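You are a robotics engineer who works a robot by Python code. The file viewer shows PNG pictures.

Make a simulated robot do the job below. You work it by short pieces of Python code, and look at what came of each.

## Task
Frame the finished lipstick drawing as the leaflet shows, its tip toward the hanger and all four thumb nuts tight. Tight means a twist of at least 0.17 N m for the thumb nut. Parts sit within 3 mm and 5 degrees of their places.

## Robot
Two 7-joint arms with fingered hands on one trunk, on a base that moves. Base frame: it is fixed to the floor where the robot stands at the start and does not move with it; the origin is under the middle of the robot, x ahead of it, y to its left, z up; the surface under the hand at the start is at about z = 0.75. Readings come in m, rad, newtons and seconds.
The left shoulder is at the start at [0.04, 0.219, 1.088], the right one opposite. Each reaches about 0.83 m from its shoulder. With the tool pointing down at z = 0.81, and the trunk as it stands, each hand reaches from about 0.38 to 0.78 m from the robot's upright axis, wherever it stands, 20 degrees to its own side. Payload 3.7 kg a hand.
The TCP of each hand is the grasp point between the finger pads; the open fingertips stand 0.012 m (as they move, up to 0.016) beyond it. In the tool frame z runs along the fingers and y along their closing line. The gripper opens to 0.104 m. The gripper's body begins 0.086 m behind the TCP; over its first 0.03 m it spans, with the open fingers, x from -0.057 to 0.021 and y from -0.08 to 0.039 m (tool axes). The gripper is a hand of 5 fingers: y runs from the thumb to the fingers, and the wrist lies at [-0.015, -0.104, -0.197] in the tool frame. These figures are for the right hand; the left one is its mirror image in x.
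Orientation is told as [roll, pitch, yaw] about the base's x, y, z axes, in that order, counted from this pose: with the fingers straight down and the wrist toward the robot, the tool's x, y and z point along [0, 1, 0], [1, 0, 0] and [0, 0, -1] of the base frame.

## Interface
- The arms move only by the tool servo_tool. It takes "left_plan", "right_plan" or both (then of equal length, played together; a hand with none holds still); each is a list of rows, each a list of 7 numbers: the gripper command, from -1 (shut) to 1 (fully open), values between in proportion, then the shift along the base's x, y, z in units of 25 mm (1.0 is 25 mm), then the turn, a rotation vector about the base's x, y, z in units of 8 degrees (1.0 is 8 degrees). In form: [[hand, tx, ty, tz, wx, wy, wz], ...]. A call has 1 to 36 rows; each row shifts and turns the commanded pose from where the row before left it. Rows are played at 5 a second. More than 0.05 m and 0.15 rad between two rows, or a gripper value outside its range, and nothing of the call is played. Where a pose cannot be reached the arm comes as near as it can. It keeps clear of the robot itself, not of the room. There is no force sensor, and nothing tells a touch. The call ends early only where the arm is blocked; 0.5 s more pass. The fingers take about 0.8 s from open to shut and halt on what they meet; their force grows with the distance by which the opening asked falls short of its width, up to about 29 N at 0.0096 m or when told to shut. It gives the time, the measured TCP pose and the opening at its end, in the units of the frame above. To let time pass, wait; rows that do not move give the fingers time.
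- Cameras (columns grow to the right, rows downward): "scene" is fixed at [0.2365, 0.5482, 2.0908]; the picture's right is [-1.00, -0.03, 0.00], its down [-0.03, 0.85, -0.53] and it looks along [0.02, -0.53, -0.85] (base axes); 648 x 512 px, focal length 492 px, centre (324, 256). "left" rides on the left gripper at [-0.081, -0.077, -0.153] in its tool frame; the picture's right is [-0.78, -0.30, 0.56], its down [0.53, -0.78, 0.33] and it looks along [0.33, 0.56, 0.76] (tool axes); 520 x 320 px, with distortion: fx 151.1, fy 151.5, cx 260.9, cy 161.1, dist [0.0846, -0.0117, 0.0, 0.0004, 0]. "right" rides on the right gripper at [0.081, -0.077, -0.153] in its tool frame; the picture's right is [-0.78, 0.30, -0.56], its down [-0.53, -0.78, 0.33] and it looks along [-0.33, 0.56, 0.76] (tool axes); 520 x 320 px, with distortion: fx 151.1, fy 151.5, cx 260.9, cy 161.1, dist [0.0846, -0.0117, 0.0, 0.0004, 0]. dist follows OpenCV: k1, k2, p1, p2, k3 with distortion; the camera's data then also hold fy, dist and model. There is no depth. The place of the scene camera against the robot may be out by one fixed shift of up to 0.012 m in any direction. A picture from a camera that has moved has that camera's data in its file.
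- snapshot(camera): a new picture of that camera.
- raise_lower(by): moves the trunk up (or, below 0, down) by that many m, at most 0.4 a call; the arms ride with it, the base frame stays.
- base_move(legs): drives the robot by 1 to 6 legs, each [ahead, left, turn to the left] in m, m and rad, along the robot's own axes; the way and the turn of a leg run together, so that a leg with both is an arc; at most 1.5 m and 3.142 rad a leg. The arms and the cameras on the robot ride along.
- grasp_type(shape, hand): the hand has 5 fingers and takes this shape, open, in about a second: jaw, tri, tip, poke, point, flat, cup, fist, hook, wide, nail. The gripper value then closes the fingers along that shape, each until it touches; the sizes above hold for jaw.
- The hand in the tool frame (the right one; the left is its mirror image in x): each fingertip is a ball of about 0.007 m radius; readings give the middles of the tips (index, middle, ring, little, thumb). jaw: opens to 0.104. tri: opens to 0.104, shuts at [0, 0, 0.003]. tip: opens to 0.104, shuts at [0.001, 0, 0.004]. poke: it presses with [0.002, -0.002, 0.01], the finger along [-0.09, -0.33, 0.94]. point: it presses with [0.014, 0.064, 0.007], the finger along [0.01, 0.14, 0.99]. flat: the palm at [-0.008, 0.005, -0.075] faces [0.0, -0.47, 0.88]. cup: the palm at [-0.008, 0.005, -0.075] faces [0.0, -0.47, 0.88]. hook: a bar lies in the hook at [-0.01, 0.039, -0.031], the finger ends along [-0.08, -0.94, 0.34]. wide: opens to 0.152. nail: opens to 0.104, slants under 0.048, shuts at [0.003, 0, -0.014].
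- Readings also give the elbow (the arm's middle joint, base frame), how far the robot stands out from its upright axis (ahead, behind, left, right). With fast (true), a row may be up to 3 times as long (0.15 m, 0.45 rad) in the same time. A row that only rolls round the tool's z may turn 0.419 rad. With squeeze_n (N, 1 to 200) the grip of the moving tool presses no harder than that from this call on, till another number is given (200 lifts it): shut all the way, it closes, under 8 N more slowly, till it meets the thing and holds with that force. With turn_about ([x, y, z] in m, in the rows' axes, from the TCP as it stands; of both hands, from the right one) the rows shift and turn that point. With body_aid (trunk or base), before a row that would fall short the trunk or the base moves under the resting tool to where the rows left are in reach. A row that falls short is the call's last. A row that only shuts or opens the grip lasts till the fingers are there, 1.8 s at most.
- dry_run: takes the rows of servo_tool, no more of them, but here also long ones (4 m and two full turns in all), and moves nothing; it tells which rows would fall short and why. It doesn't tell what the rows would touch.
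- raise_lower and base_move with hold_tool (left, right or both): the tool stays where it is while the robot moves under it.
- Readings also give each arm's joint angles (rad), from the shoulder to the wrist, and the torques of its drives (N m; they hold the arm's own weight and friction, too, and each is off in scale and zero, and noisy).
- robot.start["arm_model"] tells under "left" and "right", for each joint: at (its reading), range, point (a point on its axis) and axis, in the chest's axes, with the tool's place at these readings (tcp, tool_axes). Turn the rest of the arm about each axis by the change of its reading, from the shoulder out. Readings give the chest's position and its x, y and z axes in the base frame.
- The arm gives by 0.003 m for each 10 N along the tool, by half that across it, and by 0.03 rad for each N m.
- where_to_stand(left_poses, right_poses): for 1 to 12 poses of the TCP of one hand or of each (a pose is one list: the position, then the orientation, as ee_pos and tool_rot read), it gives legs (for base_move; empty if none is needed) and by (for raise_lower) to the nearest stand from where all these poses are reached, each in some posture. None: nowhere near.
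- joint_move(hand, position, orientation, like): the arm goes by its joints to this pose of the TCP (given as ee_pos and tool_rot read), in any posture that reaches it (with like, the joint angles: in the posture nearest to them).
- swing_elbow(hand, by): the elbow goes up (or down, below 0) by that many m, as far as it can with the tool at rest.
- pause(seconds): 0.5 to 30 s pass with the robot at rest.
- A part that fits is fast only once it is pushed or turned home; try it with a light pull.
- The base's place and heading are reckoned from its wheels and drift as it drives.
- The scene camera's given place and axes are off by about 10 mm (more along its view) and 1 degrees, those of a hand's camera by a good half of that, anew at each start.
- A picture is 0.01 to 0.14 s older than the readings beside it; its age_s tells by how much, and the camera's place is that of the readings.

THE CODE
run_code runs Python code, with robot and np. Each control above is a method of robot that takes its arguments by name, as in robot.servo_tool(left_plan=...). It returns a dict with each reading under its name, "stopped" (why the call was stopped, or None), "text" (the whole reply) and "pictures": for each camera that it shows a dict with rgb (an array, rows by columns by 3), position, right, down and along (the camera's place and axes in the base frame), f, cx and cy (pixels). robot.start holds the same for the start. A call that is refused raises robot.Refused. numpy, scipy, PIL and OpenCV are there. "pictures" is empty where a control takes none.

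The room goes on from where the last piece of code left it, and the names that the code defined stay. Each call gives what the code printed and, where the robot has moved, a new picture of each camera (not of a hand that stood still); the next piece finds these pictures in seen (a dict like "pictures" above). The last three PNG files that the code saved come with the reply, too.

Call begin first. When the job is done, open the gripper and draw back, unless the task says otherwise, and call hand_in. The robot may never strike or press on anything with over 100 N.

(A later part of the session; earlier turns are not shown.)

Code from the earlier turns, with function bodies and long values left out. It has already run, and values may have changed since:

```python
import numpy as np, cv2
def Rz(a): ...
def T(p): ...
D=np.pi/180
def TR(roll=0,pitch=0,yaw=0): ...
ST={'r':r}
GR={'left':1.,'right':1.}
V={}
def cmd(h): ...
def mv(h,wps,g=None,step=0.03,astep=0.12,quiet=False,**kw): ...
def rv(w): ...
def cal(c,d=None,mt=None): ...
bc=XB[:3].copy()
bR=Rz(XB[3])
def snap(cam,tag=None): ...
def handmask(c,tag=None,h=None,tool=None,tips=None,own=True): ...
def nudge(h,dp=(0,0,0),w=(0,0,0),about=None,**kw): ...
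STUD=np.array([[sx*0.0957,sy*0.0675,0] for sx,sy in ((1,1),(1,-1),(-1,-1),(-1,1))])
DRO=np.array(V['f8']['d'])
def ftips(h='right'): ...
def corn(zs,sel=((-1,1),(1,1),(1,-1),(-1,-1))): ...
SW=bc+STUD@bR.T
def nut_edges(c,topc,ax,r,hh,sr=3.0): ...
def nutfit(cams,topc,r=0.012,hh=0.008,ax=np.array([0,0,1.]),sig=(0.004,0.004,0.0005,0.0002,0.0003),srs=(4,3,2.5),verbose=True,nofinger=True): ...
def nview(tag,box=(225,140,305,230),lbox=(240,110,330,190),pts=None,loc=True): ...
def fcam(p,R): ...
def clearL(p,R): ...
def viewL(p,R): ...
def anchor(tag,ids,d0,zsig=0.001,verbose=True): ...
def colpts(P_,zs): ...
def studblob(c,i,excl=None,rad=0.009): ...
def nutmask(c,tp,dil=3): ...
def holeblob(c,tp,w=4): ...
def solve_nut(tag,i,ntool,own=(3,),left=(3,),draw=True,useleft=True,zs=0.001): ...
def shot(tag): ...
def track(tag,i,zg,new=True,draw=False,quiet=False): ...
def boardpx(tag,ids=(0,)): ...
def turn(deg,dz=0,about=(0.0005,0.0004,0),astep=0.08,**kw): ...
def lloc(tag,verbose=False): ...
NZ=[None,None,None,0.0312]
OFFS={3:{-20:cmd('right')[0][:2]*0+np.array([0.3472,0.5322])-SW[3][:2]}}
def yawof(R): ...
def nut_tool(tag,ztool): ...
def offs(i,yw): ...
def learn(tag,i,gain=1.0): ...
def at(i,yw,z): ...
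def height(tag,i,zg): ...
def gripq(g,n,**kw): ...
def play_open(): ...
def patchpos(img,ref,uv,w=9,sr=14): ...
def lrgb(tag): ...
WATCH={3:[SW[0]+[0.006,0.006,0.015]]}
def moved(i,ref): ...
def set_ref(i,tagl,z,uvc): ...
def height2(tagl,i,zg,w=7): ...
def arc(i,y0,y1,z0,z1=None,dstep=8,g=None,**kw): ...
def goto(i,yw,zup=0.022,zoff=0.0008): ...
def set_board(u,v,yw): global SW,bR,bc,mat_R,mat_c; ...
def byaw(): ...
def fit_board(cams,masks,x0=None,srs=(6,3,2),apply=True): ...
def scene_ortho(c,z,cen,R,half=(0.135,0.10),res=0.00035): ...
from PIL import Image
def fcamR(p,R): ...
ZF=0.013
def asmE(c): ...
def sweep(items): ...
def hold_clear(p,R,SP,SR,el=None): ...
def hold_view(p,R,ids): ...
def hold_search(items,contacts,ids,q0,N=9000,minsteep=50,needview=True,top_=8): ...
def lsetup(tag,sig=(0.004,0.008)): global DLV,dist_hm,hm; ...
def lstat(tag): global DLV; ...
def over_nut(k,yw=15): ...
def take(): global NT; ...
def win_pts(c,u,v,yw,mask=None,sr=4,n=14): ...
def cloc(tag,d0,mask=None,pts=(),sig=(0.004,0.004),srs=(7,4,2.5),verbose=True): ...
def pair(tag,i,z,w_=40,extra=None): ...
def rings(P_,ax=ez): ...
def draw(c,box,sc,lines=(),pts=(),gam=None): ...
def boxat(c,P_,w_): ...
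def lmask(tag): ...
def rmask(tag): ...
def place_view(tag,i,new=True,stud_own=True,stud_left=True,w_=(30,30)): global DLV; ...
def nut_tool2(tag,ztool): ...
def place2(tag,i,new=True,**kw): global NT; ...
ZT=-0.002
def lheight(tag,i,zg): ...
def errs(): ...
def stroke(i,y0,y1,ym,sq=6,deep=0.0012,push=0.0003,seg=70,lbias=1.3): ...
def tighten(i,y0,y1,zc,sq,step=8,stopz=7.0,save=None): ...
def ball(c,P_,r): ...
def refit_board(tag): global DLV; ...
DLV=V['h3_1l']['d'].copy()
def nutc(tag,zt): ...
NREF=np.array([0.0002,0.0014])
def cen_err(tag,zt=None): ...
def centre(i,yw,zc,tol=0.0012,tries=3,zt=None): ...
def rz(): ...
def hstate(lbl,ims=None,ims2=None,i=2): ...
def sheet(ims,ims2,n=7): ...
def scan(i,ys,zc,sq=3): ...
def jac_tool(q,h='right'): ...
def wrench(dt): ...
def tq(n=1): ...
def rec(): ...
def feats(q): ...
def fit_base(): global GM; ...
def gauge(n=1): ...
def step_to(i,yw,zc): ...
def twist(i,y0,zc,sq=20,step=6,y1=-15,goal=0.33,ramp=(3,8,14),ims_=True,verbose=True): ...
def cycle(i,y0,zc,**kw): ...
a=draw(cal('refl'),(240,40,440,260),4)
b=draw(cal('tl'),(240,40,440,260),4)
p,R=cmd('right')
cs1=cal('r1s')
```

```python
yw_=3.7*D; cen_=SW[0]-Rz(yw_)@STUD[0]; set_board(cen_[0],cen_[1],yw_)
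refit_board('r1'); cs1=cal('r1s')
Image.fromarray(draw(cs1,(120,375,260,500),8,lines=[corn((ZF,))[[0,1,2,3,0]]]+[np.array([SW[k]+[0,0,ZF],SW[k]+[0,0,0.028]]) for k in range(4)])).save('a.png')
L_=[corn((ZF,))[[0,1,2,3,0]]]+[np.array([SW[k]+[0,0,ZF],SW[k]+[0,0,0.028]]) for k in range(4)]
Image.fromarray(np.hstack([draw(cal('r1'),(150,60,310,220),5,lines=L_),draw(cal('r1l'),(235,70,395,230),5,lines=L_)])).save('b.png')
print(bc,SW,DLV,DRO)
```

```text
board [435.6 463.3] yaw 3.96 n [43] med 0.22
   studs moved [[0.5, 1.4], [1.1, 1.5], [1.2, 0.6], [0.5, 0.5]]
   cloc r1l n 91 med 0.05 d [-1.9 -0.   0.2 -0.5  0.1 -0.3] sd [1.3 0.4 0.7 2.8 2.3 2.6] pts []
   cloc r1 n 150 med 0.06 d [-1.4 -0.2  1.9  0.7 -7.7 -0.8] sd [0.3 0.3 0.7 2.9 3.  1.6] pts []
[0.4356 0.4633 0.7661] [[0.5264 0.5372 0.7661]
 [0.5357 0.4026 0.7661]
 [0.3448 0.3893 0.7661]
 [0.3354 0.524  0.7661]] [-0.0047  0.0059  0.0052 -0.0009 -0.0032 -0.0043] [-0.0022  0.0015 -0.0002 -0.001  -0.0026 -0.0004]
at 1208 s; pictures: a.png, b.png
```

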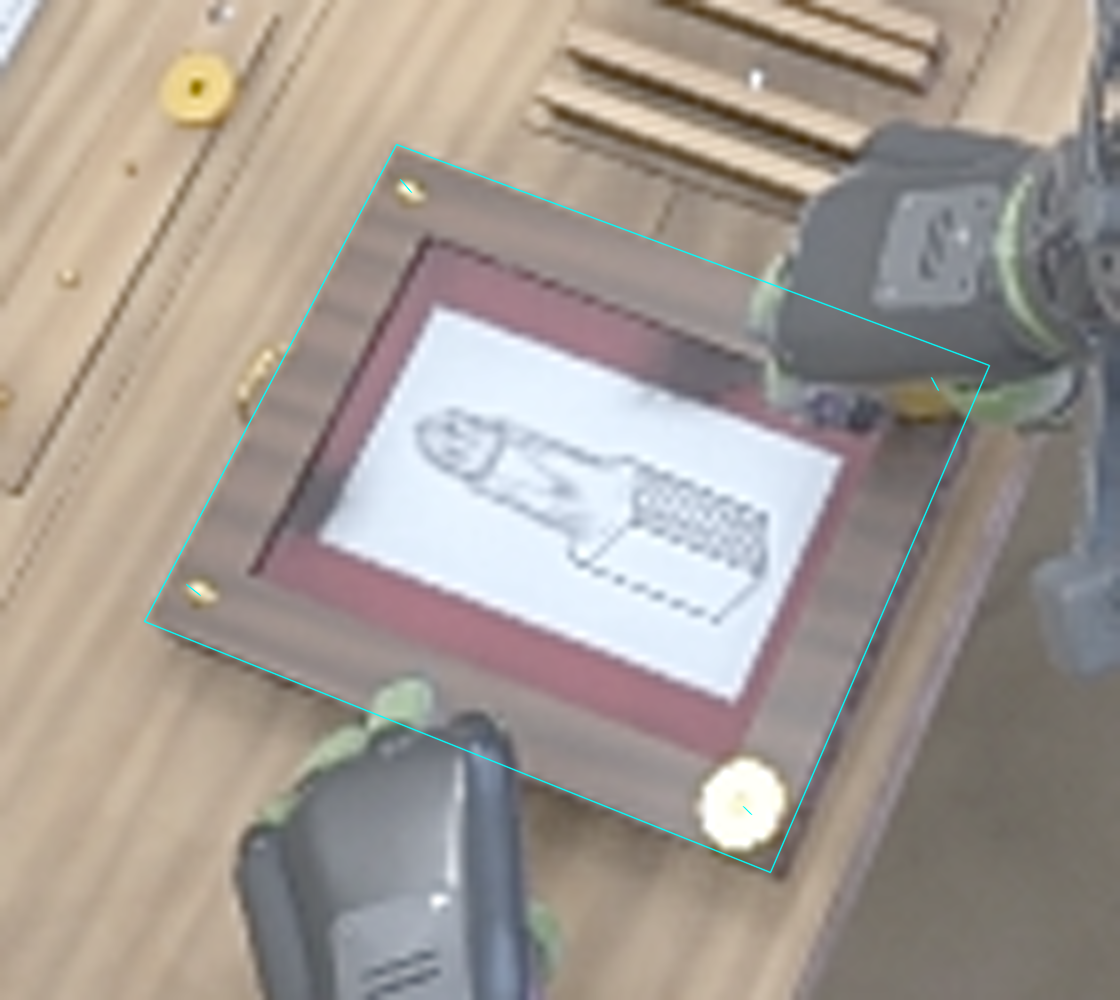

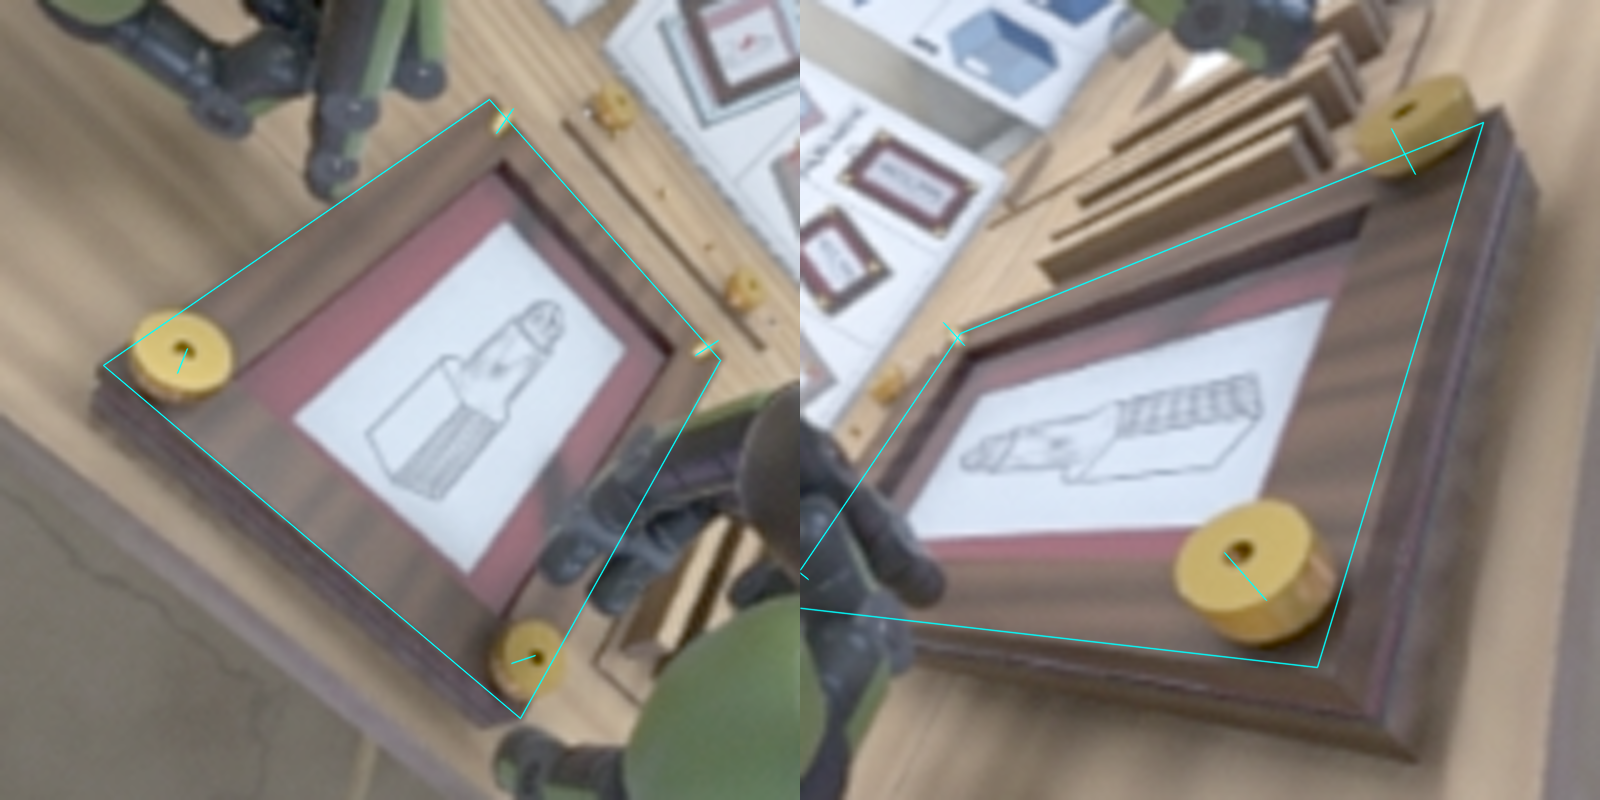

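```python
tipw=lstat('l1')
d_=(bc+bR@[-0.024,0.066,0])-tipw; print(d_)
nudge('left',(d_[0],d_[1],0),step=0.005)
tipw=lstat('l2')
```

```text
l1 cmd z 801.8 err [4.  0.6 2.6] tip on board [-21.7  79.9  33.6] tip in tool [-3.6 -0.3  3.3] tq [12.8  0.5  8.6  3.2  0.1  0.6  0.2]
[-0.0013 -0.014  -0.0336]
l2 cmd z 801.8 err [4.7 0.2 3.8] tip on board [-24.7  65.7  33.5] tip in tool [-3.6 -0.3  3.3] tq [14.   0.5  7.8  3.4 -0.   0.9  0.2]
at 1209 s; pictures: scene, left, a.png
```

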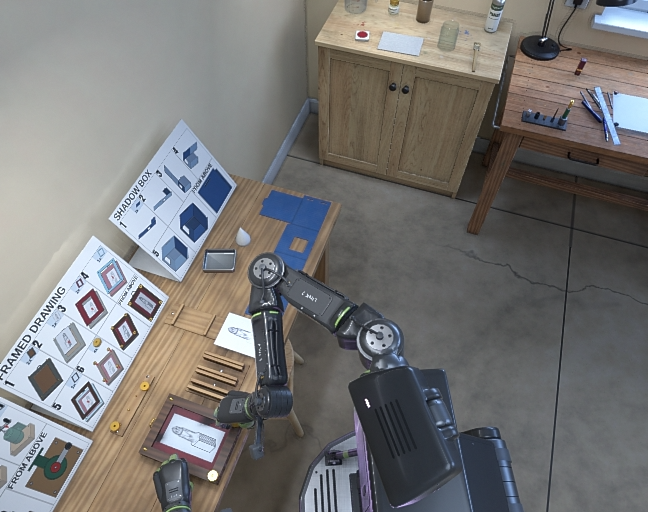

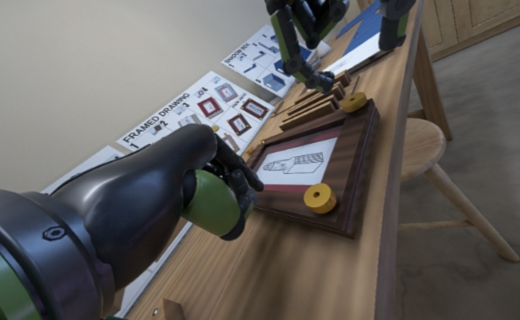

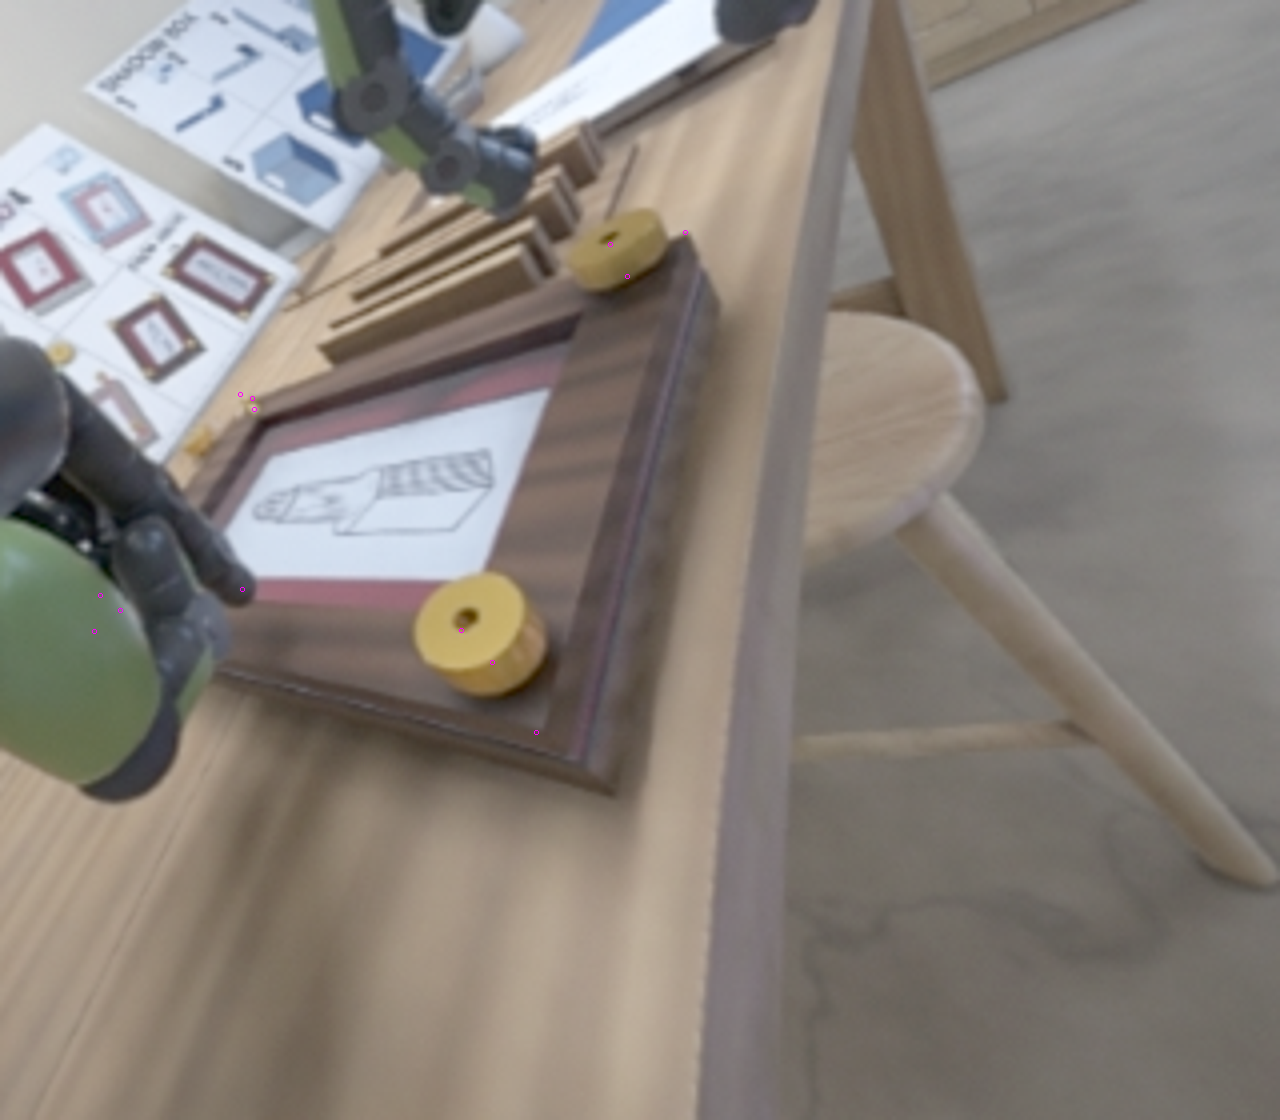

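```python
nudge('left',(0,0,-0.012),step=0.003); lstat('l3')
nudge('left',(0,0,-0.005),step=0.002); lstat('l4')
nudge('left',(0,0,-0.0035),step=0.002); lstat('l5')
```

```text
l3 cmd z 789.8 err [ 4.7 -0.5  3.5] tip on board [-23.7  64.6  21.6] tip in tool [-3.6 -0.3  3.3] tq [12.9  1.2  8.5  4.1  0.   0.7  0.1]
l4 cmd z 784.8 err [4.5 1.5 2.9] tip on board [-21.7  67.   18.2] tip in tool [-2.   1.3  3.1] tq [12.4  0.9  6.4  2.7 -0.2  0.8  0.2]
l5 cmd z 781.3 err [4.8 1.2 6.2] tip on board [-21.2  66.2  17.6] tip in tool [-2.   1.3  3.1] tq [10.4  1.   4.8  1.9 -0.4  0.4  0. ]
at 1212 s; pictures: scene, left, a.png
```

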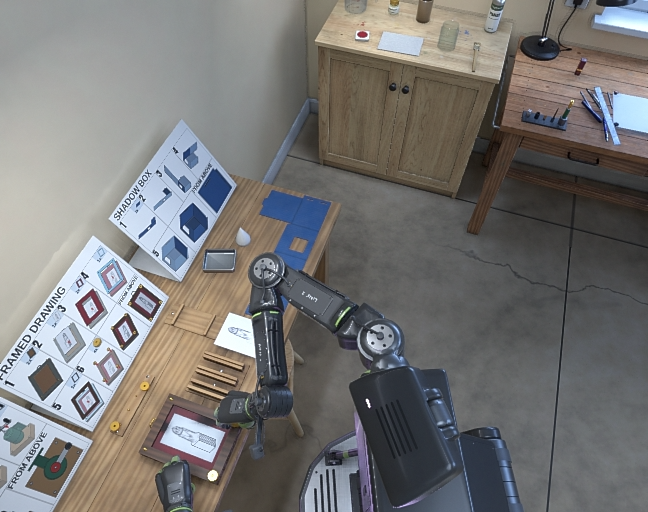

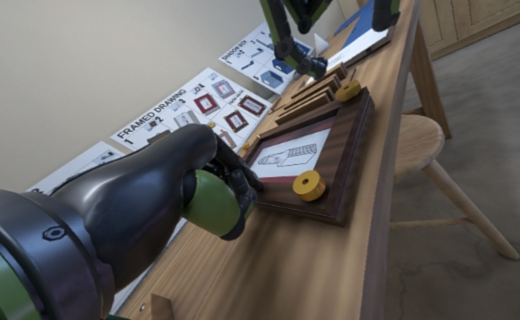

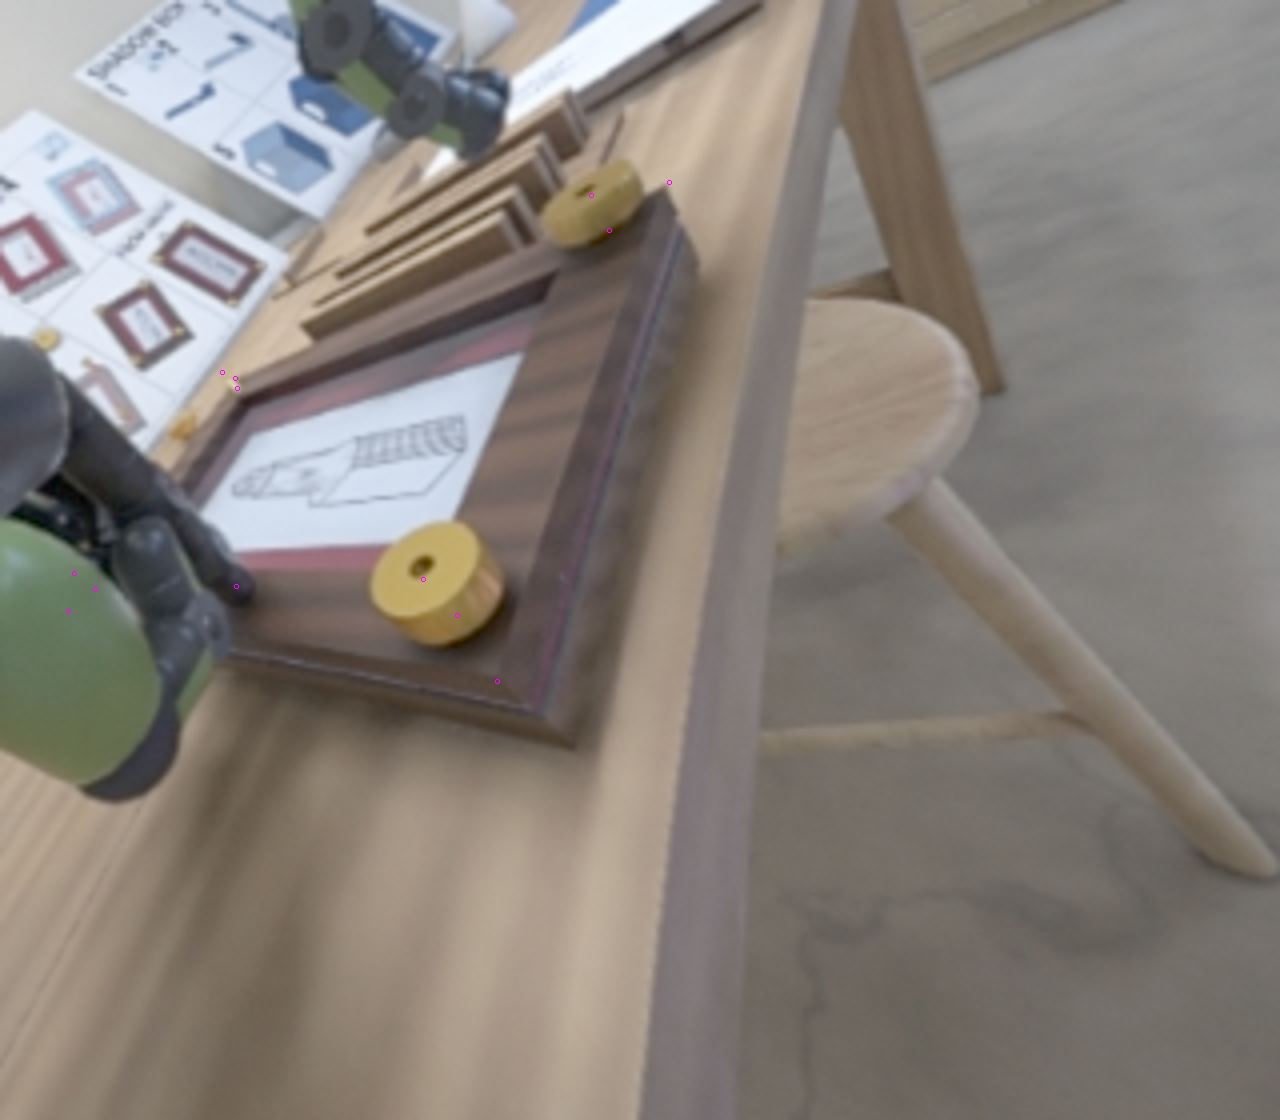

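```python
nudge('left',(0,0,-0.0025),step=0.002); lstat('l6')
print(np.round(cmd('left')[0],4))
WATCH[2]=[SW[3]+[0,0,0.028]]; WATCH[1]=WATCH[2]
OFFS[2]={-15:np.array([0.0,-0.002]),15:np.array([0.0,-0.0025]),68:np.array([-0.001,-0.004]),120:np.array([0.0005,-0.005])}
mv('right',[at(2,15,0.05)],step=0.008,quiet=True)
mv('right',[at(2,15,0.038)],step=0.004,quiet=True)
snap('right','c'); print(nutc('c',rz()-0.029), NREF, ZT, rz())
Image.fromarray(draw(cal('c'),(220,130,320,240),8)).save('a.png')
```

```text
l6 cmd z 778.8 err [ 5.2  1.2 10. ] tip on board [-21.4  67.   17.8] tip in tool [-2.2 -0.1  2.7] tq [ 9.2  0.9  3.3  2.1 -0.5 -0.1  0. ]
[0.4042 0.5292 0.7788]
(array([-0.0004,  0.002 ,  0.0103]), np.int32(286)) [0.0002 0.0014] -0.002 0.03927142757124513
at 1214 s; pictures: scene, right, a.png
```

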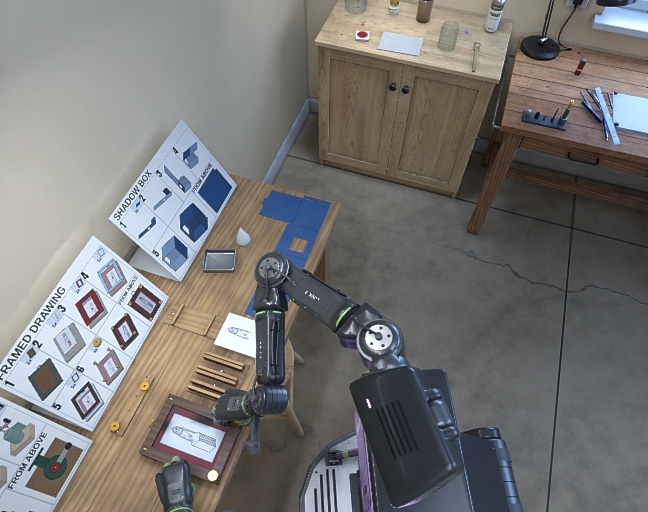

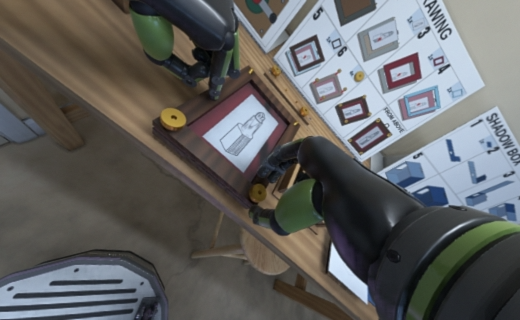

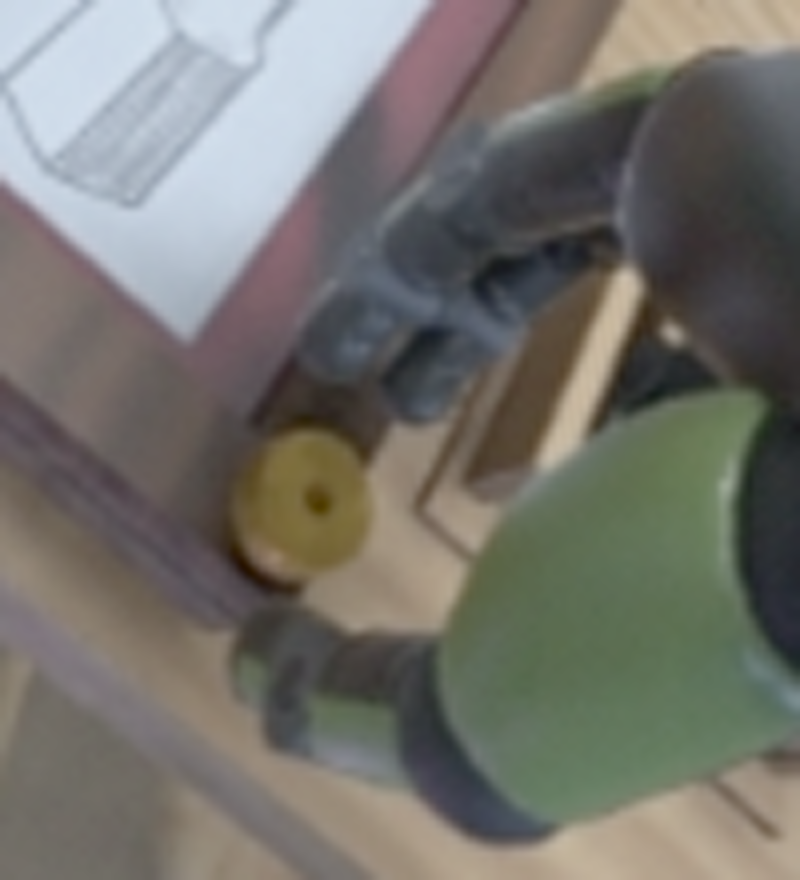

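```python
HL={0:[],1:[],2:[],3:[]}
def npx(tag='c'):
    snap('right',tag); nt,n_=nutc(tag,-0.002); return (nt[:2]*1000 if nt is not None else np.array([99.,99.])),n_
def stroke2(i,y0,y1,zc,sq=7,seg=35,ramp=(3,8,14),zt=-0.002,hy=15,dmax=3.0,ims=None,nt_=3,goal=None):
    yc=int(round(yawof(cmd('right')[1]))); OFFS[i].setdefault(y0,offs(i,y0)); t_0=ST['r']['time_s']
    if GR['right']<-0.9: play_open()
    shot('ref'); z_,m_,dk,hl=lheight('ref',i,NZ[i]+0.0013); HL[i].append((z_,m_,hl))
    if yc!=y0: step_to(i,yc,zc+0.002); arc(i,yc,y0,zc+0.002)
    mv('right',[at(i,y0,zc)],step=0.002,quiet=True); e=centre(i,y0,zc,tol=0.0008,zt=zt); z0=errs()[0][2]; r0_=rz()
    for k,s_ in enumerate([r_ for r_ in ramp if r_<sq-1.5]+[sq]): gripq(-1,3 if k==0 else 1,squeeze_n=s_)
    ys=np.linspace(y0,y1,int(np.ceil(abs(y1-y0)/seg))+1); why='end'; n0,_a=npx(); rows=[]
    for k,y_ in enumerate(ys):
        if k: arc(i,ys[k-1],y_,zc)
        n1,a1=npx(); F=ftips()*1000; sp=F[:2,1].mean()-F[4,1]; ep,ew=errs(); w=gauge()
        rows.append('      %4.0f nut %s a %d span %.1f dz %.1f yawerr %.2f t7 %.2f Mz %.2f tips %s'%(y_,np.round(n1,1),a1,sp,ep[2]-z0,ew[2],ST['r']['right_joint torques'][6],w[5],np.round(F[[0,1,4]],1).tolist()))
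        if ims is not None: ims.append(draw(cal('c'),(238,160,292,220),4))
        if np.linalg.norm(n1-n0)>dmax: why='drift'; break
        if ep[2]-z0>3.5 or sp<24 or ST['r']['stopped']: why='climb'; break
        if goal and w[5]>goal: why='goal'; break
    t1=tq(nt_); play_open(); t0=tq(nt_); w,sd=wrench(t1-t0); d_,q_=moved(i,'refl')
    yl=int(round(y_)); e2,_n=(snap('right','c'),cen_err('c',zt))[1]
    if why=='end' and np.linalg.norm(e2)<0.005: OFFS[i][yl]=offs(i,yl)+0.4*e2
    print('h %.2f side %.1f | e'%(z_,m_),e,'read %.1f'%(r0_*1000),'|',why,'Mz %.3f+-%.3f'%(w[5],sd[5]),'F',np.round(w[:3],1),'dt',np.round(t1-t0,2)[4:],'e2',np.round(e2*1000,1),'moved %.1f %.2f'%(d_,q_),'%.0f s'%(ST['r']['time_s']-t_0)); print('\n'.join(rows))
    return why,w[5],d_
mv('right',[at(2,15,0.0275)],step=0.003,quiet=True); print(centre(2,15,0.0275,zt=-0.002),rz())
ims=[]; r=stroke2(2,115,-15,0.0264,ims=ims); Image.fromarray(np.hstack(ims)).save('a.png')
```

```text
[-0.3  0.5] 0.02857142757124509
h 30.60 side 0.2 | e [0.1 0. ] read 26.9 | drift Mz 0.023+-0.048 F [-3.3  4.4 18. ] dt [-0.52 -1.22 -0.21] e2 [ 4.6 -1.6] moved 2.6 0.97 12 s
       115 nut [-0.8  1.6] a 251 span 30.6 dz -0.9 yawerr 0.01 t7 -0.03 Mz 0.08 tips [[9.9, 12.0, 5.0], [-7.8, 16.7, 3.9], [0.6, -16.3, 3.6]]
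        82 nut [-8.2  5.3] a 71 span 19.2 dz 7.3 yawerr 0.14 t7 -0.24 Mz 0.02 tips [[7.8, 5.0, 3.7], [-9.1, 13.3, 3.0], [3.0, -10.1, 1.1]]
at 1227 s; pictures: scene, right, a.png
```

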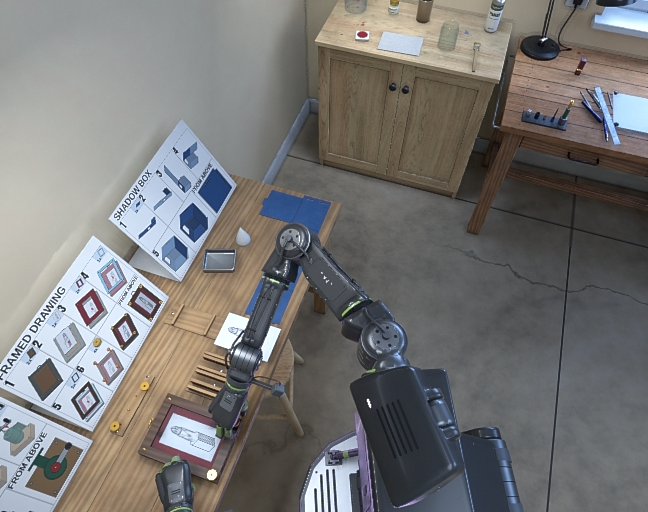

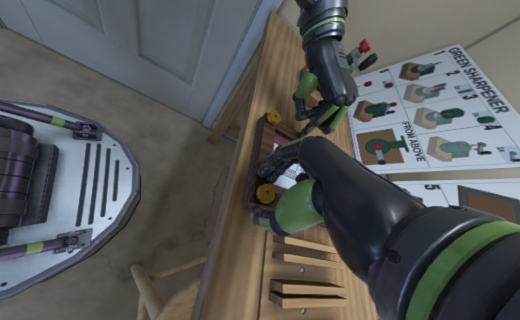

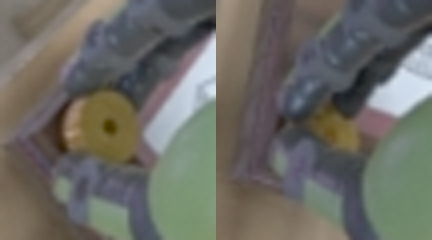

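```python
def circ(F):
    P=F[[0,1,4],:2]; A=2*(P[1:]-P[0]); b=(P[1:]**2).sum(1)-(P[0]**2).sum(); c=np.linalg.solve(A,b); return c,np.linalg.norm(P[0]-c)
def bfit(tag='bf'):
    shot(tag); snap('scene',tag+'s'); V[tag]['d']=DRO.copy(); V[tag+'l']['d']=DLV.copy(); cs1=cal(tag+'s'); old=SW.copy()
    fit_board([cs1],[handmask(cs1,tag,'right',cal(tag)['tool'])|handmask(cs1,tag+'l','left',cal(tag+'l')['tool'])],srs=(4,3,2,2)); print('   studs moved',np.round((SW-old)[:,:2]*1000,1).tolist())
bfit()
def probe(i,yw,zc,ims,ims2,sq=3,cen=True):
    yc=int(round(yawof(cmd('right')[1]))); OFFS[i].setdefault(yw,offs(i,yw))
    if yc!=yw: arc(i,yc,yw,zc)
    else: mv('right',[at(i,yw,zc)],step=0.002,quiet=True)
    e=centre(i,yw,zc,tol=0.001,zt=-0.002) if cen else None; n0,a0=npx(); r0_=rz(); ho0=nut_tool('c',-0.002)[0]*1000
    gripq(-1,3,squeeze_n=sq); F=ftips()*1000; c,rho=circ(F); n1,a1=npx(); ho=nut_tool('c',-0.002)[0]*1000
    print('%4d read %.1f>%.1f'%(yw,r0_*1000,rz()*1000),'cam open',np.round(n0,1),a0,'hole',np.round(ho0[:2],1),'| shut',np.round(n1,1),'hole',np.round(ho[:2],1),'touch',np.round(c,1),'rho %.1f'%rho,np.round(F[[0,1,4]],1).tolist(),'off',np.round(offs(i,yw)*1000,1))
    snap('left','tl'); V['tl']['d']=DLV.copy(); cl=cal('tl'); ims.append(draw(cal('c'),(238,160,292,220),5)); ims2.append(draw(cl,boxat(cl,SW[i]+[0,0,0.028],27),5)); play_open()
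ims=[];ims2=[]
for yw in (82,100,115,100,82,60,35,10,-15): probe(2,yw,0.0264,ims,ims2)
sheet(ims,ims2,5)
```

```text
board [438.7 463.3] yaw 4.50 n [34] med 0.25
   studs moved [[2.4, 0.9], [3.7, 1.0], [3.8, -0.8], [2.5, -0.9]]
  82 read 28.7>29.5 cam open [0.7 1.1] 355 hole [0.1 3.1] | shut [2.8 0.6] hole [1.2 1. ] touch [0.7 0.3] rho 18.1 [[10.8, 15.3, 5.6], [-9.0, 15.6, 6.0], [-2.1, -17.5, 4.6]] off [ 0.2 -5.2]
 100 read 27.7>32.8 cam open [1.  0.7] 365 hole [-0.5  2.2] | shut [-1.1  3.7] hole [-1.2  1.2] touch [-5.3  2.1] rho 16.1 [[8.3, 10.7, 4.3], [-8.9, 17.8, 3.7], [2.3, -12.1, 2.7]] off [-0.2 -5.9]
 115 read 25.5>27.7 cam open [-0.7  1.7] 332 hole [-1.5  3.5] | shut [-0.1  0.9] hole [-1.1  2. ] touch [-0.7 -0.4] rho 18.0 [[10.0, 14.1, 6.3], [-7.9, 16.1, 5.9], [0.2, -18.3, 4.2]] off [ 1.4 -4.3]
 100 read 26.4>26.5 cam open [-0.1  2.1] 344 hole [-0.9  4.6] | shut [0.9 3.3] hole [0.1 4.5] touch [-1.1  2.3] rho 18.6 [[10.1, 17.1, 4.5], [-8.4, 19.4, 4.3], [0.0, -16.3, 5.1]] off [ 0.6 -5. ]
  82 read 27.0>27.5 cam open [0.6 2. ] 355 hole [-0.9  3.5] | shut [0.4 2.7] hole [-0.5  3.8] touch [-0.1  1.6] rho 18.2 [[8.9, 17.5, 4.5], [-8.1, 18.0, 4.9], [-0.6, -16.6, 5.2]] off [-0.4 -3.9]
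  60 read 27.5>27.4 cam open [0.2 1.2] 340 hole [-1.   2.2] | shut [0.3 1.4] hole [-0.7  1.2] touch [-2.3  0.9] rho 17.6 [[8.9, 14.4, 3.3], [-8.7, 17.2, 3.7], [0.4, -16.5, 3.3]] off [-0.2 -2.7]
  35 read 27.4>27.4 cam open [-0.4  1.9] 319 hole [-0.3  2. ] | shut [0.4 1.1] hole [-0.   1.2] touch [-1.1 -0.5] rho 17.7 [[7.6, 14.9, 4.4], [-8.0, 15.8, 4.6], [-0.4, -18.1, 2.6]] off [ 1.4 -2.9]
  10 read 26.4>27.6 cam open [0.6 1.1] 318 hole [0.1 1.6] | shut [0.2 2.2] hole [-0.7  1.6] touch [-0.5  1.5] rho 16.6 [[9.5, 14.7, 4.2], [-9.3, 15.5, 2.5], [0.1, -15.1, 3.0]] off [ 0.7 -1.3]
 -15 read 26.7>26.6 cam open [1.1 0.6] 335 hole [-1.5  1.7] | shut [-0.2  1.1] hole [-2.   1.1] touch [-1.9  0.3] rho 17.1 [[9.3, 13.2, 4.0], [-9.2, 15.7, 4.2], [-0.3, -16.7, 3.8]] off [ 1.2 -0.4]
at 1269 s; pictures: scene, right, left, a.png
```

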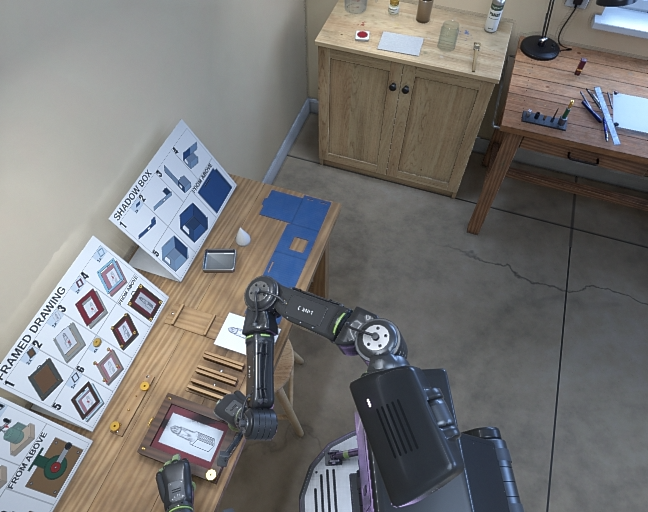

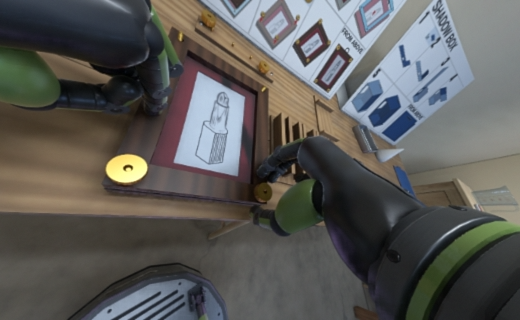

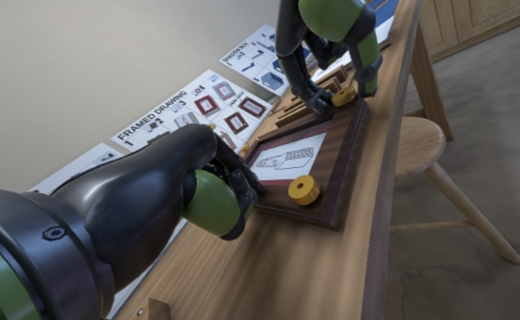

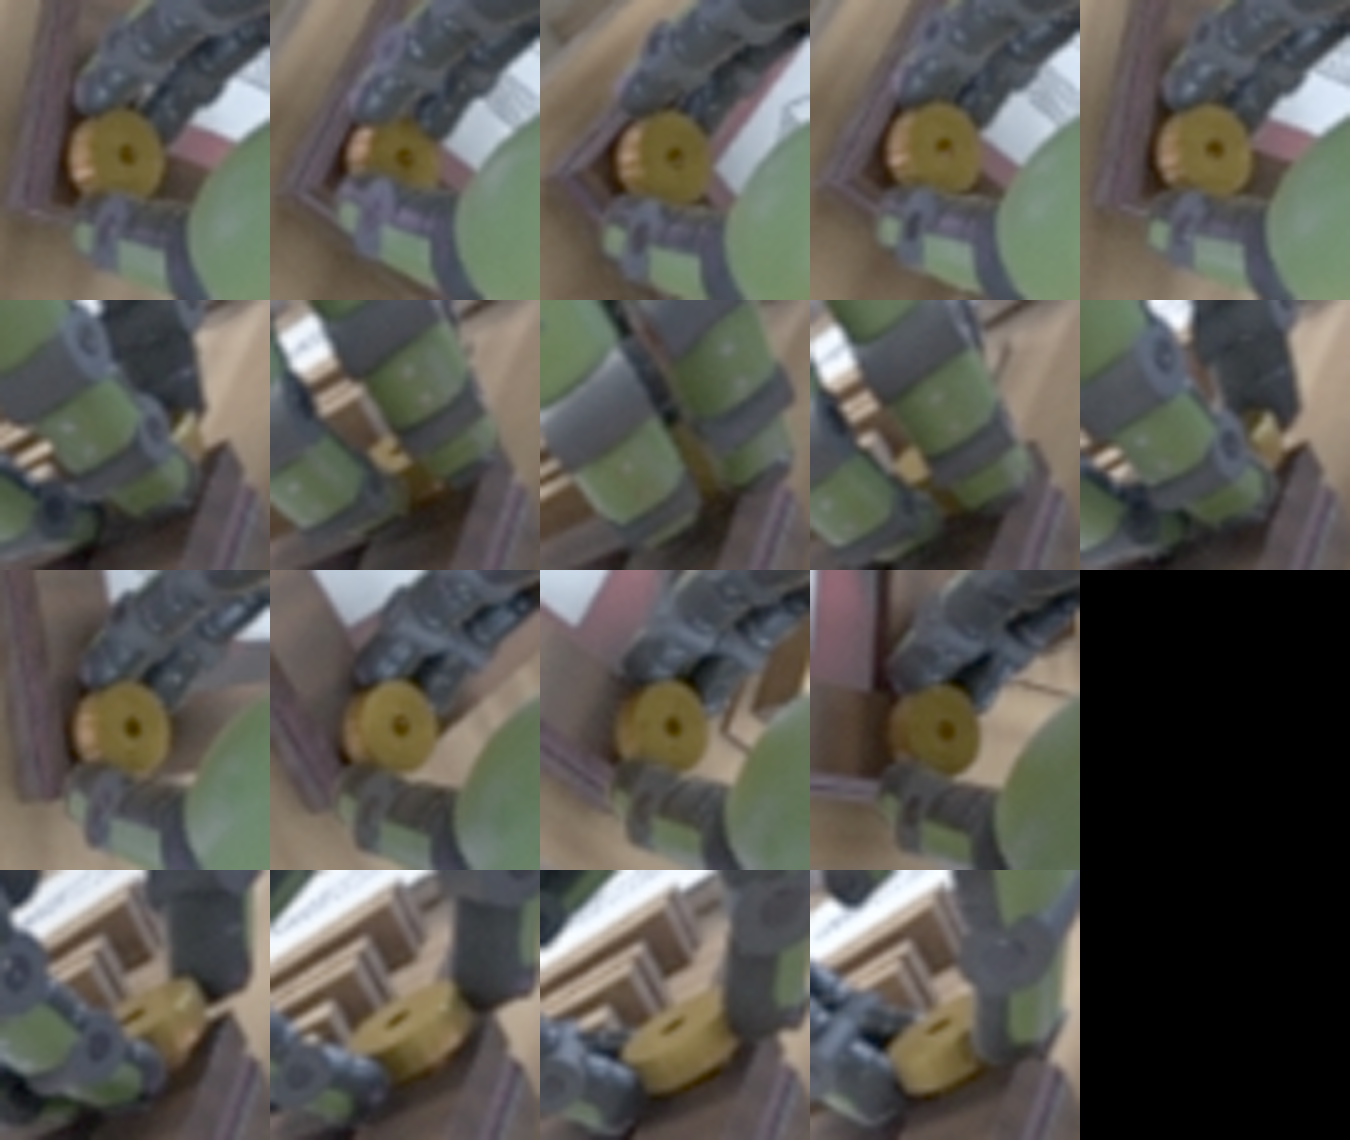

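```python
print([k for k in ST['r'].keys()])
def st(lbl):
    r=ST['r']; ep,ew=errs(); print(lbl,'err',np.round(ep,1),np.round(ew,2),'q',np.round(r['right_joint angles'],3),'chest',np.round(r[[k for k in r if 'chest' in k][0]],4),'t %.1f'%r['time_s'])
mv('right',[at(2,-15,0.045)],step=0.005,quiet=True); st('up')
arc(2,-15,82,0.045); st('82')
arc(2,82,100,0.045); st('100')
for k in range(3): gripq(-0.3,2); st('  zero')
gripq(-0.6,3,squeeze_n=3); st('  close'); play_open(); st('  open')
arc(2,100,115,0.045); st('115')
for k in range(2): gripq(-0.3,2); st('  zero')
for y_ in range(107,50,-8): step_to(2,y_,0.045); st('%d'%y_)
```

```text
['stopped', 'text', 'time_s', 'left_ee_pos', 'left_tool_rot', 'left_opening', 'left_shape', 'left_fingertips', 'left_joint angles', 'left_joint torques', 'left_elbow', 'right_ee_pos', 'right_tool_rot', 'right_opening', 'right_shape', 'right_fingertips', 'right_joint angles', 'right_joint torques', 'right_elbow', "right joints allow a turn about the tool's z of", 'trunk travel left (down, up)', 'robot x, y, heading', 'stands out', 'chest position', 'chest axes', 'pictures']
up err [-0.6  0.3  2.2] [-0.13 -0.03  0.23] q [ 1.381  0.649 -1.765  2.215  0.787 -1.868  2.295] chest [0.0581 0.3606 1.1141] t 1270.4
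82 err [0.6 1.3 0.7] [ 0.23 -0.03  0.12] q [ 1.792  1.059 -2.21   2.157  1.234 -0.503  0.262] chest [0.0575 0.3604 1.1088] t 1273.4
100 err [0.2 1.5 1.3] [ 0.04  0.12 -0.  ] q [ 1.682  1.058 -2.065  2.032  1.751 -0.59  -0.494] chest [0.0572 0.3611 1.1107] t 1274.4
  zero err [0.4 1.5 1.4] [ 0.06  0.01 -0.12] q [ 1.682  1.058 -2.065  2.032  1.749 -0.59  -0.492] chest [0.0572 0.361  1.1107] t 1274.9
  zero err [0.5 1.4 1.5] [ 0.06  0.01 -0.12] q [ 1.684  1.058 -2.065  2.032  1.749 -0.59  -0.49 ] chest [0.0572 0.361  1.1107] t 1275.4
  zero err [0.5 1.4 1.5] [ 0.06  0.01 -0.12] q [ 1.682  1.058 -2.065  2.032  1.749 -0.59  -0.49 ] chest [0.0572 0.361  1.1107] t 1275.9
  close err [0.5 1.4 1.4] [ 0.06  0.01 -0.12] q [ 1.682  1.058 -2.065  2.032  1.749 -0.59  -0.49 ] chest [0.0572 0.361  1.1107] t 1277.6
  open err [0.5 1.4 1.4] [ 0.06  0.01 -0.12] q [ 1.682  1.058 -2.065  2.032  1.749 -0.59  -0.49 ] chest [0.0572 0.361  1.1107] t 1278.6
115 err [1.2 2.2 0.9] [ 0.12 -0.13  0.07] q [ 1.606  1.016 -1.957  1.918  1.997 -0.75  -0.923] chest [0.0572 0.361  1.1107] t 1279.6
  zero err [0.8 2.4 1. ] [ 0.2  -0.03  0.12] q [ 1.604  1.016 -1.957  1.918  1.997 -0.75  -0.925] chest [0.0572 0.3611 1.1107] t 1280.1
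  zero err [0.9 2.3 1. ] [ 0.28 -0.06  0.07] q [ 1.604  1.016 -1.957  1.918  1.997 -0.75  -0.925] chest [0.0572 0.3611 1.1107] t 1280.6
107 err [0.3 0.4 0.4] [0.19 0.18 0.33] q [ 1.628  1.045 -1.995  1.974  1.888 -0.668 -0.73 ] chest [0.0572 0.3611 1.1107] t 1281.4
99 err [1.6 0.9 0.7] [ 0.14  0.2  -0.03] q [ 1.662  1.068 -2.04   2.035  1.728 -0.593 -0.468] chest [0.0572 0.3611 1.1107] t 1282.1
91 err [ 0.1  1.2 -1.3] [ 0.06 -0.23  0.35] q [ 1.686  1.079 -2.079  2.094  1.501 -0.55  -0.152] chest [0.057  0.361  1.1107] t 1282.8
83 err [ 0.6  1.2 -1.5] [ 0.28 -0.09 -0.02] q [ 1.669  1.093 -2.068  2.145  1.26  -0.562  0.182] chest [0.0571 0.361  1.1107] t 1283.6
75 err [ 0.7  0.5 -0.3] [0.17 0.19 0.07] q [ 1.623  1.103 -2.023  2.194  1.052 -0.623  0.473] chest [0.0571 0.361  1.1107] t 1284.3
67 err [1.2 0.4 0.4] [ 0.05 -0.33 -0.06] q [ 1.569  1.105 -1.965  2.246  0.869 -0.728  0.737] chest [0.0571 0.361  1.1107] t 1284.9
59 err [0.7 0.8 1.6] [ 0.17 -0.17  0.15] q [ 1.52   1.093 -1.916  2.279  0.756 -0.833  0.942] chest [0.0571 0.3611 1.1107] t 1285.6
51 err [0.3 1.1 1.3] [-0.23 -0.11 -0.05] q [ 1.478  1.065 -1.878  2.307  0.672 -0.962  1.129] chest [0.057  0.361  1.1107] t 1286.3
at 1286 s; pictures: scene, right
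```

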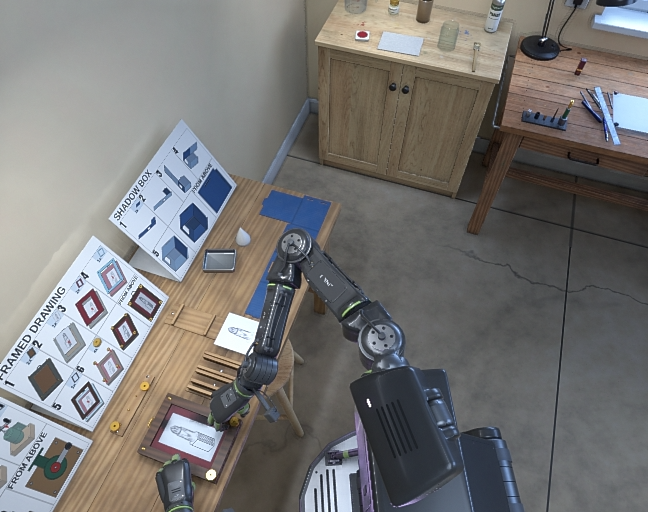

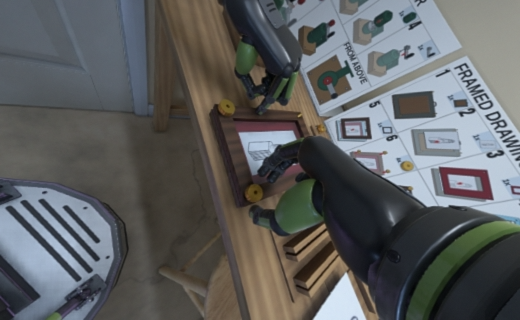

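```python
OFFS[2]={-15:np.array([0.0012,-0.0004]),10:np.array([0.0007,-0.0013]),35:np.array([0.0012,-0.0027]),60:np.array([0.0,-0.0030])}
arc(2,51,60,0.045); mv('right',[at(2,60,0.029)],step=0.004,quiet=True)
ims=[]
for k in range(3):
    r=stroke2(2,60,-15,0.0256,sq=7,seg=25,ims=ims)
    if r[0]!='end' or r[2]>2.5: break
while len(ims)%4: ims.append(ims[0]*0)
Image.fromarray(np.vstack([np.hstack(ims[k:k+4]) for k in range(0,len(ims),4)])).save('a.png')
```

```text
h 30.50 side -0.5 | e [0.4 0.6] read 27.8 | drift Mz -0.041+-0.042 F [ 0.7  2.  13.3] dt [ 0.94  0.31 -0.11] e2 [ 0.4 -0.3] moved 5.8 0.95 11 s
        60 nut [-0.5  2.7] a 279 span 30.8 dz -0.1 yawerr 0.29 t7 0.05 Mz 0.09 tips [[7.9, 13.7, 3.9], [-9.1, 17.0, 4.2], [-0.1, -15.4, 3.9]]
        35 nut [-0.4  2.8] a 262 span 30.7 dz -1.3 yawerr -0.03 t7 -0.07 Mz 0.11 tips [[7.9, 13.7, 3.9], [-7.6, 16.0, 2.2], [0.9, -15.8, 2.6]]
        10 nut [ 7.  -1.9] a 84 span 21.8 dz 6.6 yawerr -0.13 t7 -0.22 Mz -0.10 tips [[8.2, 10.9, 2.5], [-8.1, 14.2, 1.9], [-0.8, -9.2, 0.7]]
at 1300 s; pictures: scene, right, a.png
```

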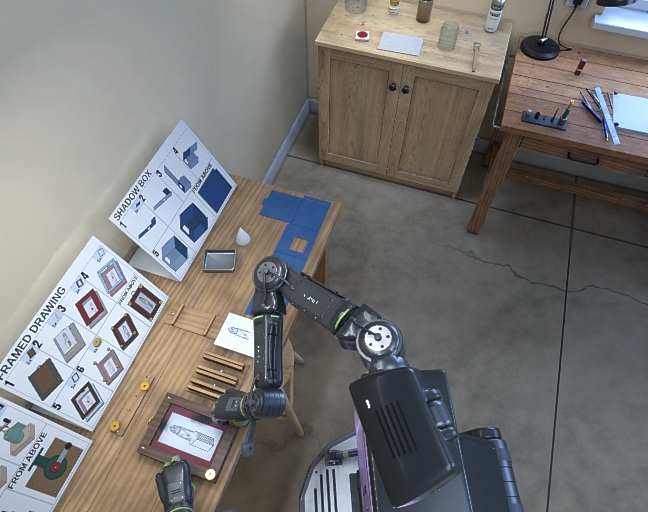

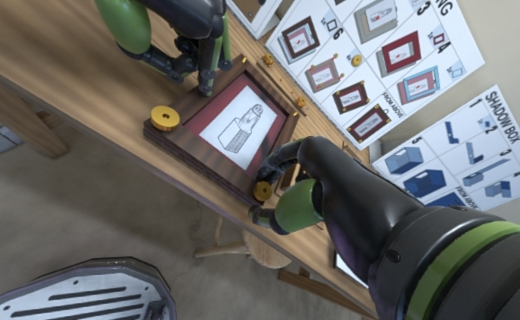

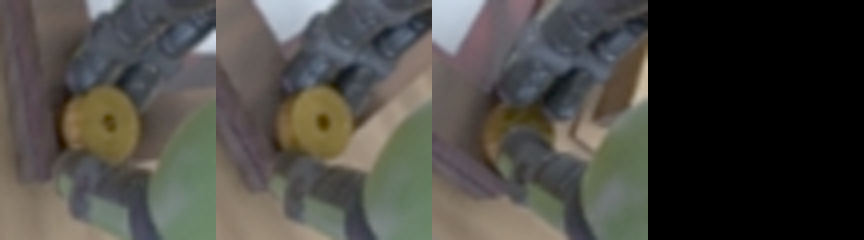

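```python
bfit(); lstat('l7')
TILT=[-3.0]
def at(i,yw,z): return (np.r_[SW[i][:2]+offs(i,yw),bc[2]+z],TR(0,0,yw)@rv(np.array([TILT[0]*D,0,0])))
print(yawof(at(2,35,0.03)[1]), at(2,35,0.03)[1][2])
arc(2,10,35,0.029); e=centre(2,35,0.029,zt=0.001); print(e)
ims=[];ims2=[]
gripq(-0.45,2)
for z_ in (0.027,0.0255,0.024,0.0225,0.021):
    mv('right',[at(2,35,z_)],step=0.002,quiet=True); ep,ew,sp=hstate('cmd %.1f'%(z_*1000),ims,ims2)
    if ep[2]>4: break
mv('right',[at(2,35,0.028)],step=0.003,quiet=True)
sheet(ims,ims2,5)
```

```text
board [442.2 463. ] yaw 3.88 n [41] med 0.25
   studs moved [[4.3, -1.3], [2.9, -1.4], [2.7, 0.7], [4.2, 0.8]]
l7 cmd z 778.8 err [4.8 0.1 8.2] tip on board [-26.9  65.3  17.6] tip in tool [-2.2  2.7  3.4] tq [ 9.7  1.7  2.8  1.8 -0.4 -0.4  0.1]
34.99999999999999 [ 0.      0.0523 -0.9986]
[ 0.  -0.1]
cmd 27.0 read 29.2 err [-0.3  0.9  2.2] [0.27 0.01 0.15] open 28.4 [[9.0, 21.1, 3.9], [-9.4, 22.1, 4.4], [0.1, -22.0, 3.2]] span 43.6 [10.7  1.7  4.4  1.7 -0.8  0.2 -0.1]
cmd 25.5 read 25.1 err [ 1.   0.9 -0.4] [0.21 0.1  0.04] open 28.4 [[9.0, 21.1, 3.9], [-9.4, 22.1, 4.4], [0.1, -22.0, 3.2]] span 43.6 [10.8  1.1  4.2  2.3 -0.8  0.  -0. ]
cmd 24.0 read 25.6 err [0.6 3.4 1.6] [0.21 0.1  0.09] open 28.4 [[9.0, 21.1, 3.9], [-9.4, 22.1, 4.4], [0.1, -22.0, 3.2]] span 43.6 [ 9.7  1.1  4.4  1.9 -0.6  0.   0. ]
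cmd 22.5 read 25.1 err [0.7 3.6 2.6] [ 0.12 -0.17  0.08] open 28.7 [[9.0, 21.1, 3.9], [-9.4, 22.1, 4.4], [0.1, -22.0, 3.2]] span 43.6 [ 8.9  2.3  2.9  1.7 -0.4  0.   0. ]
cmd 21.0 read 25.2 err [1.2 3.8 4.2] [ 0.33 -0.37  0.14] open 28.8 [[9.0, 21.1, 3.9], [-9.5, 20.9, 3.4], [0.1, -22.0, 3.2]] span 43.0 [ 8.   2.4  3.3  2.1 -0.1  0.2 -0.1]
at 1308 s; pictures: scene, right, left, a.png
```

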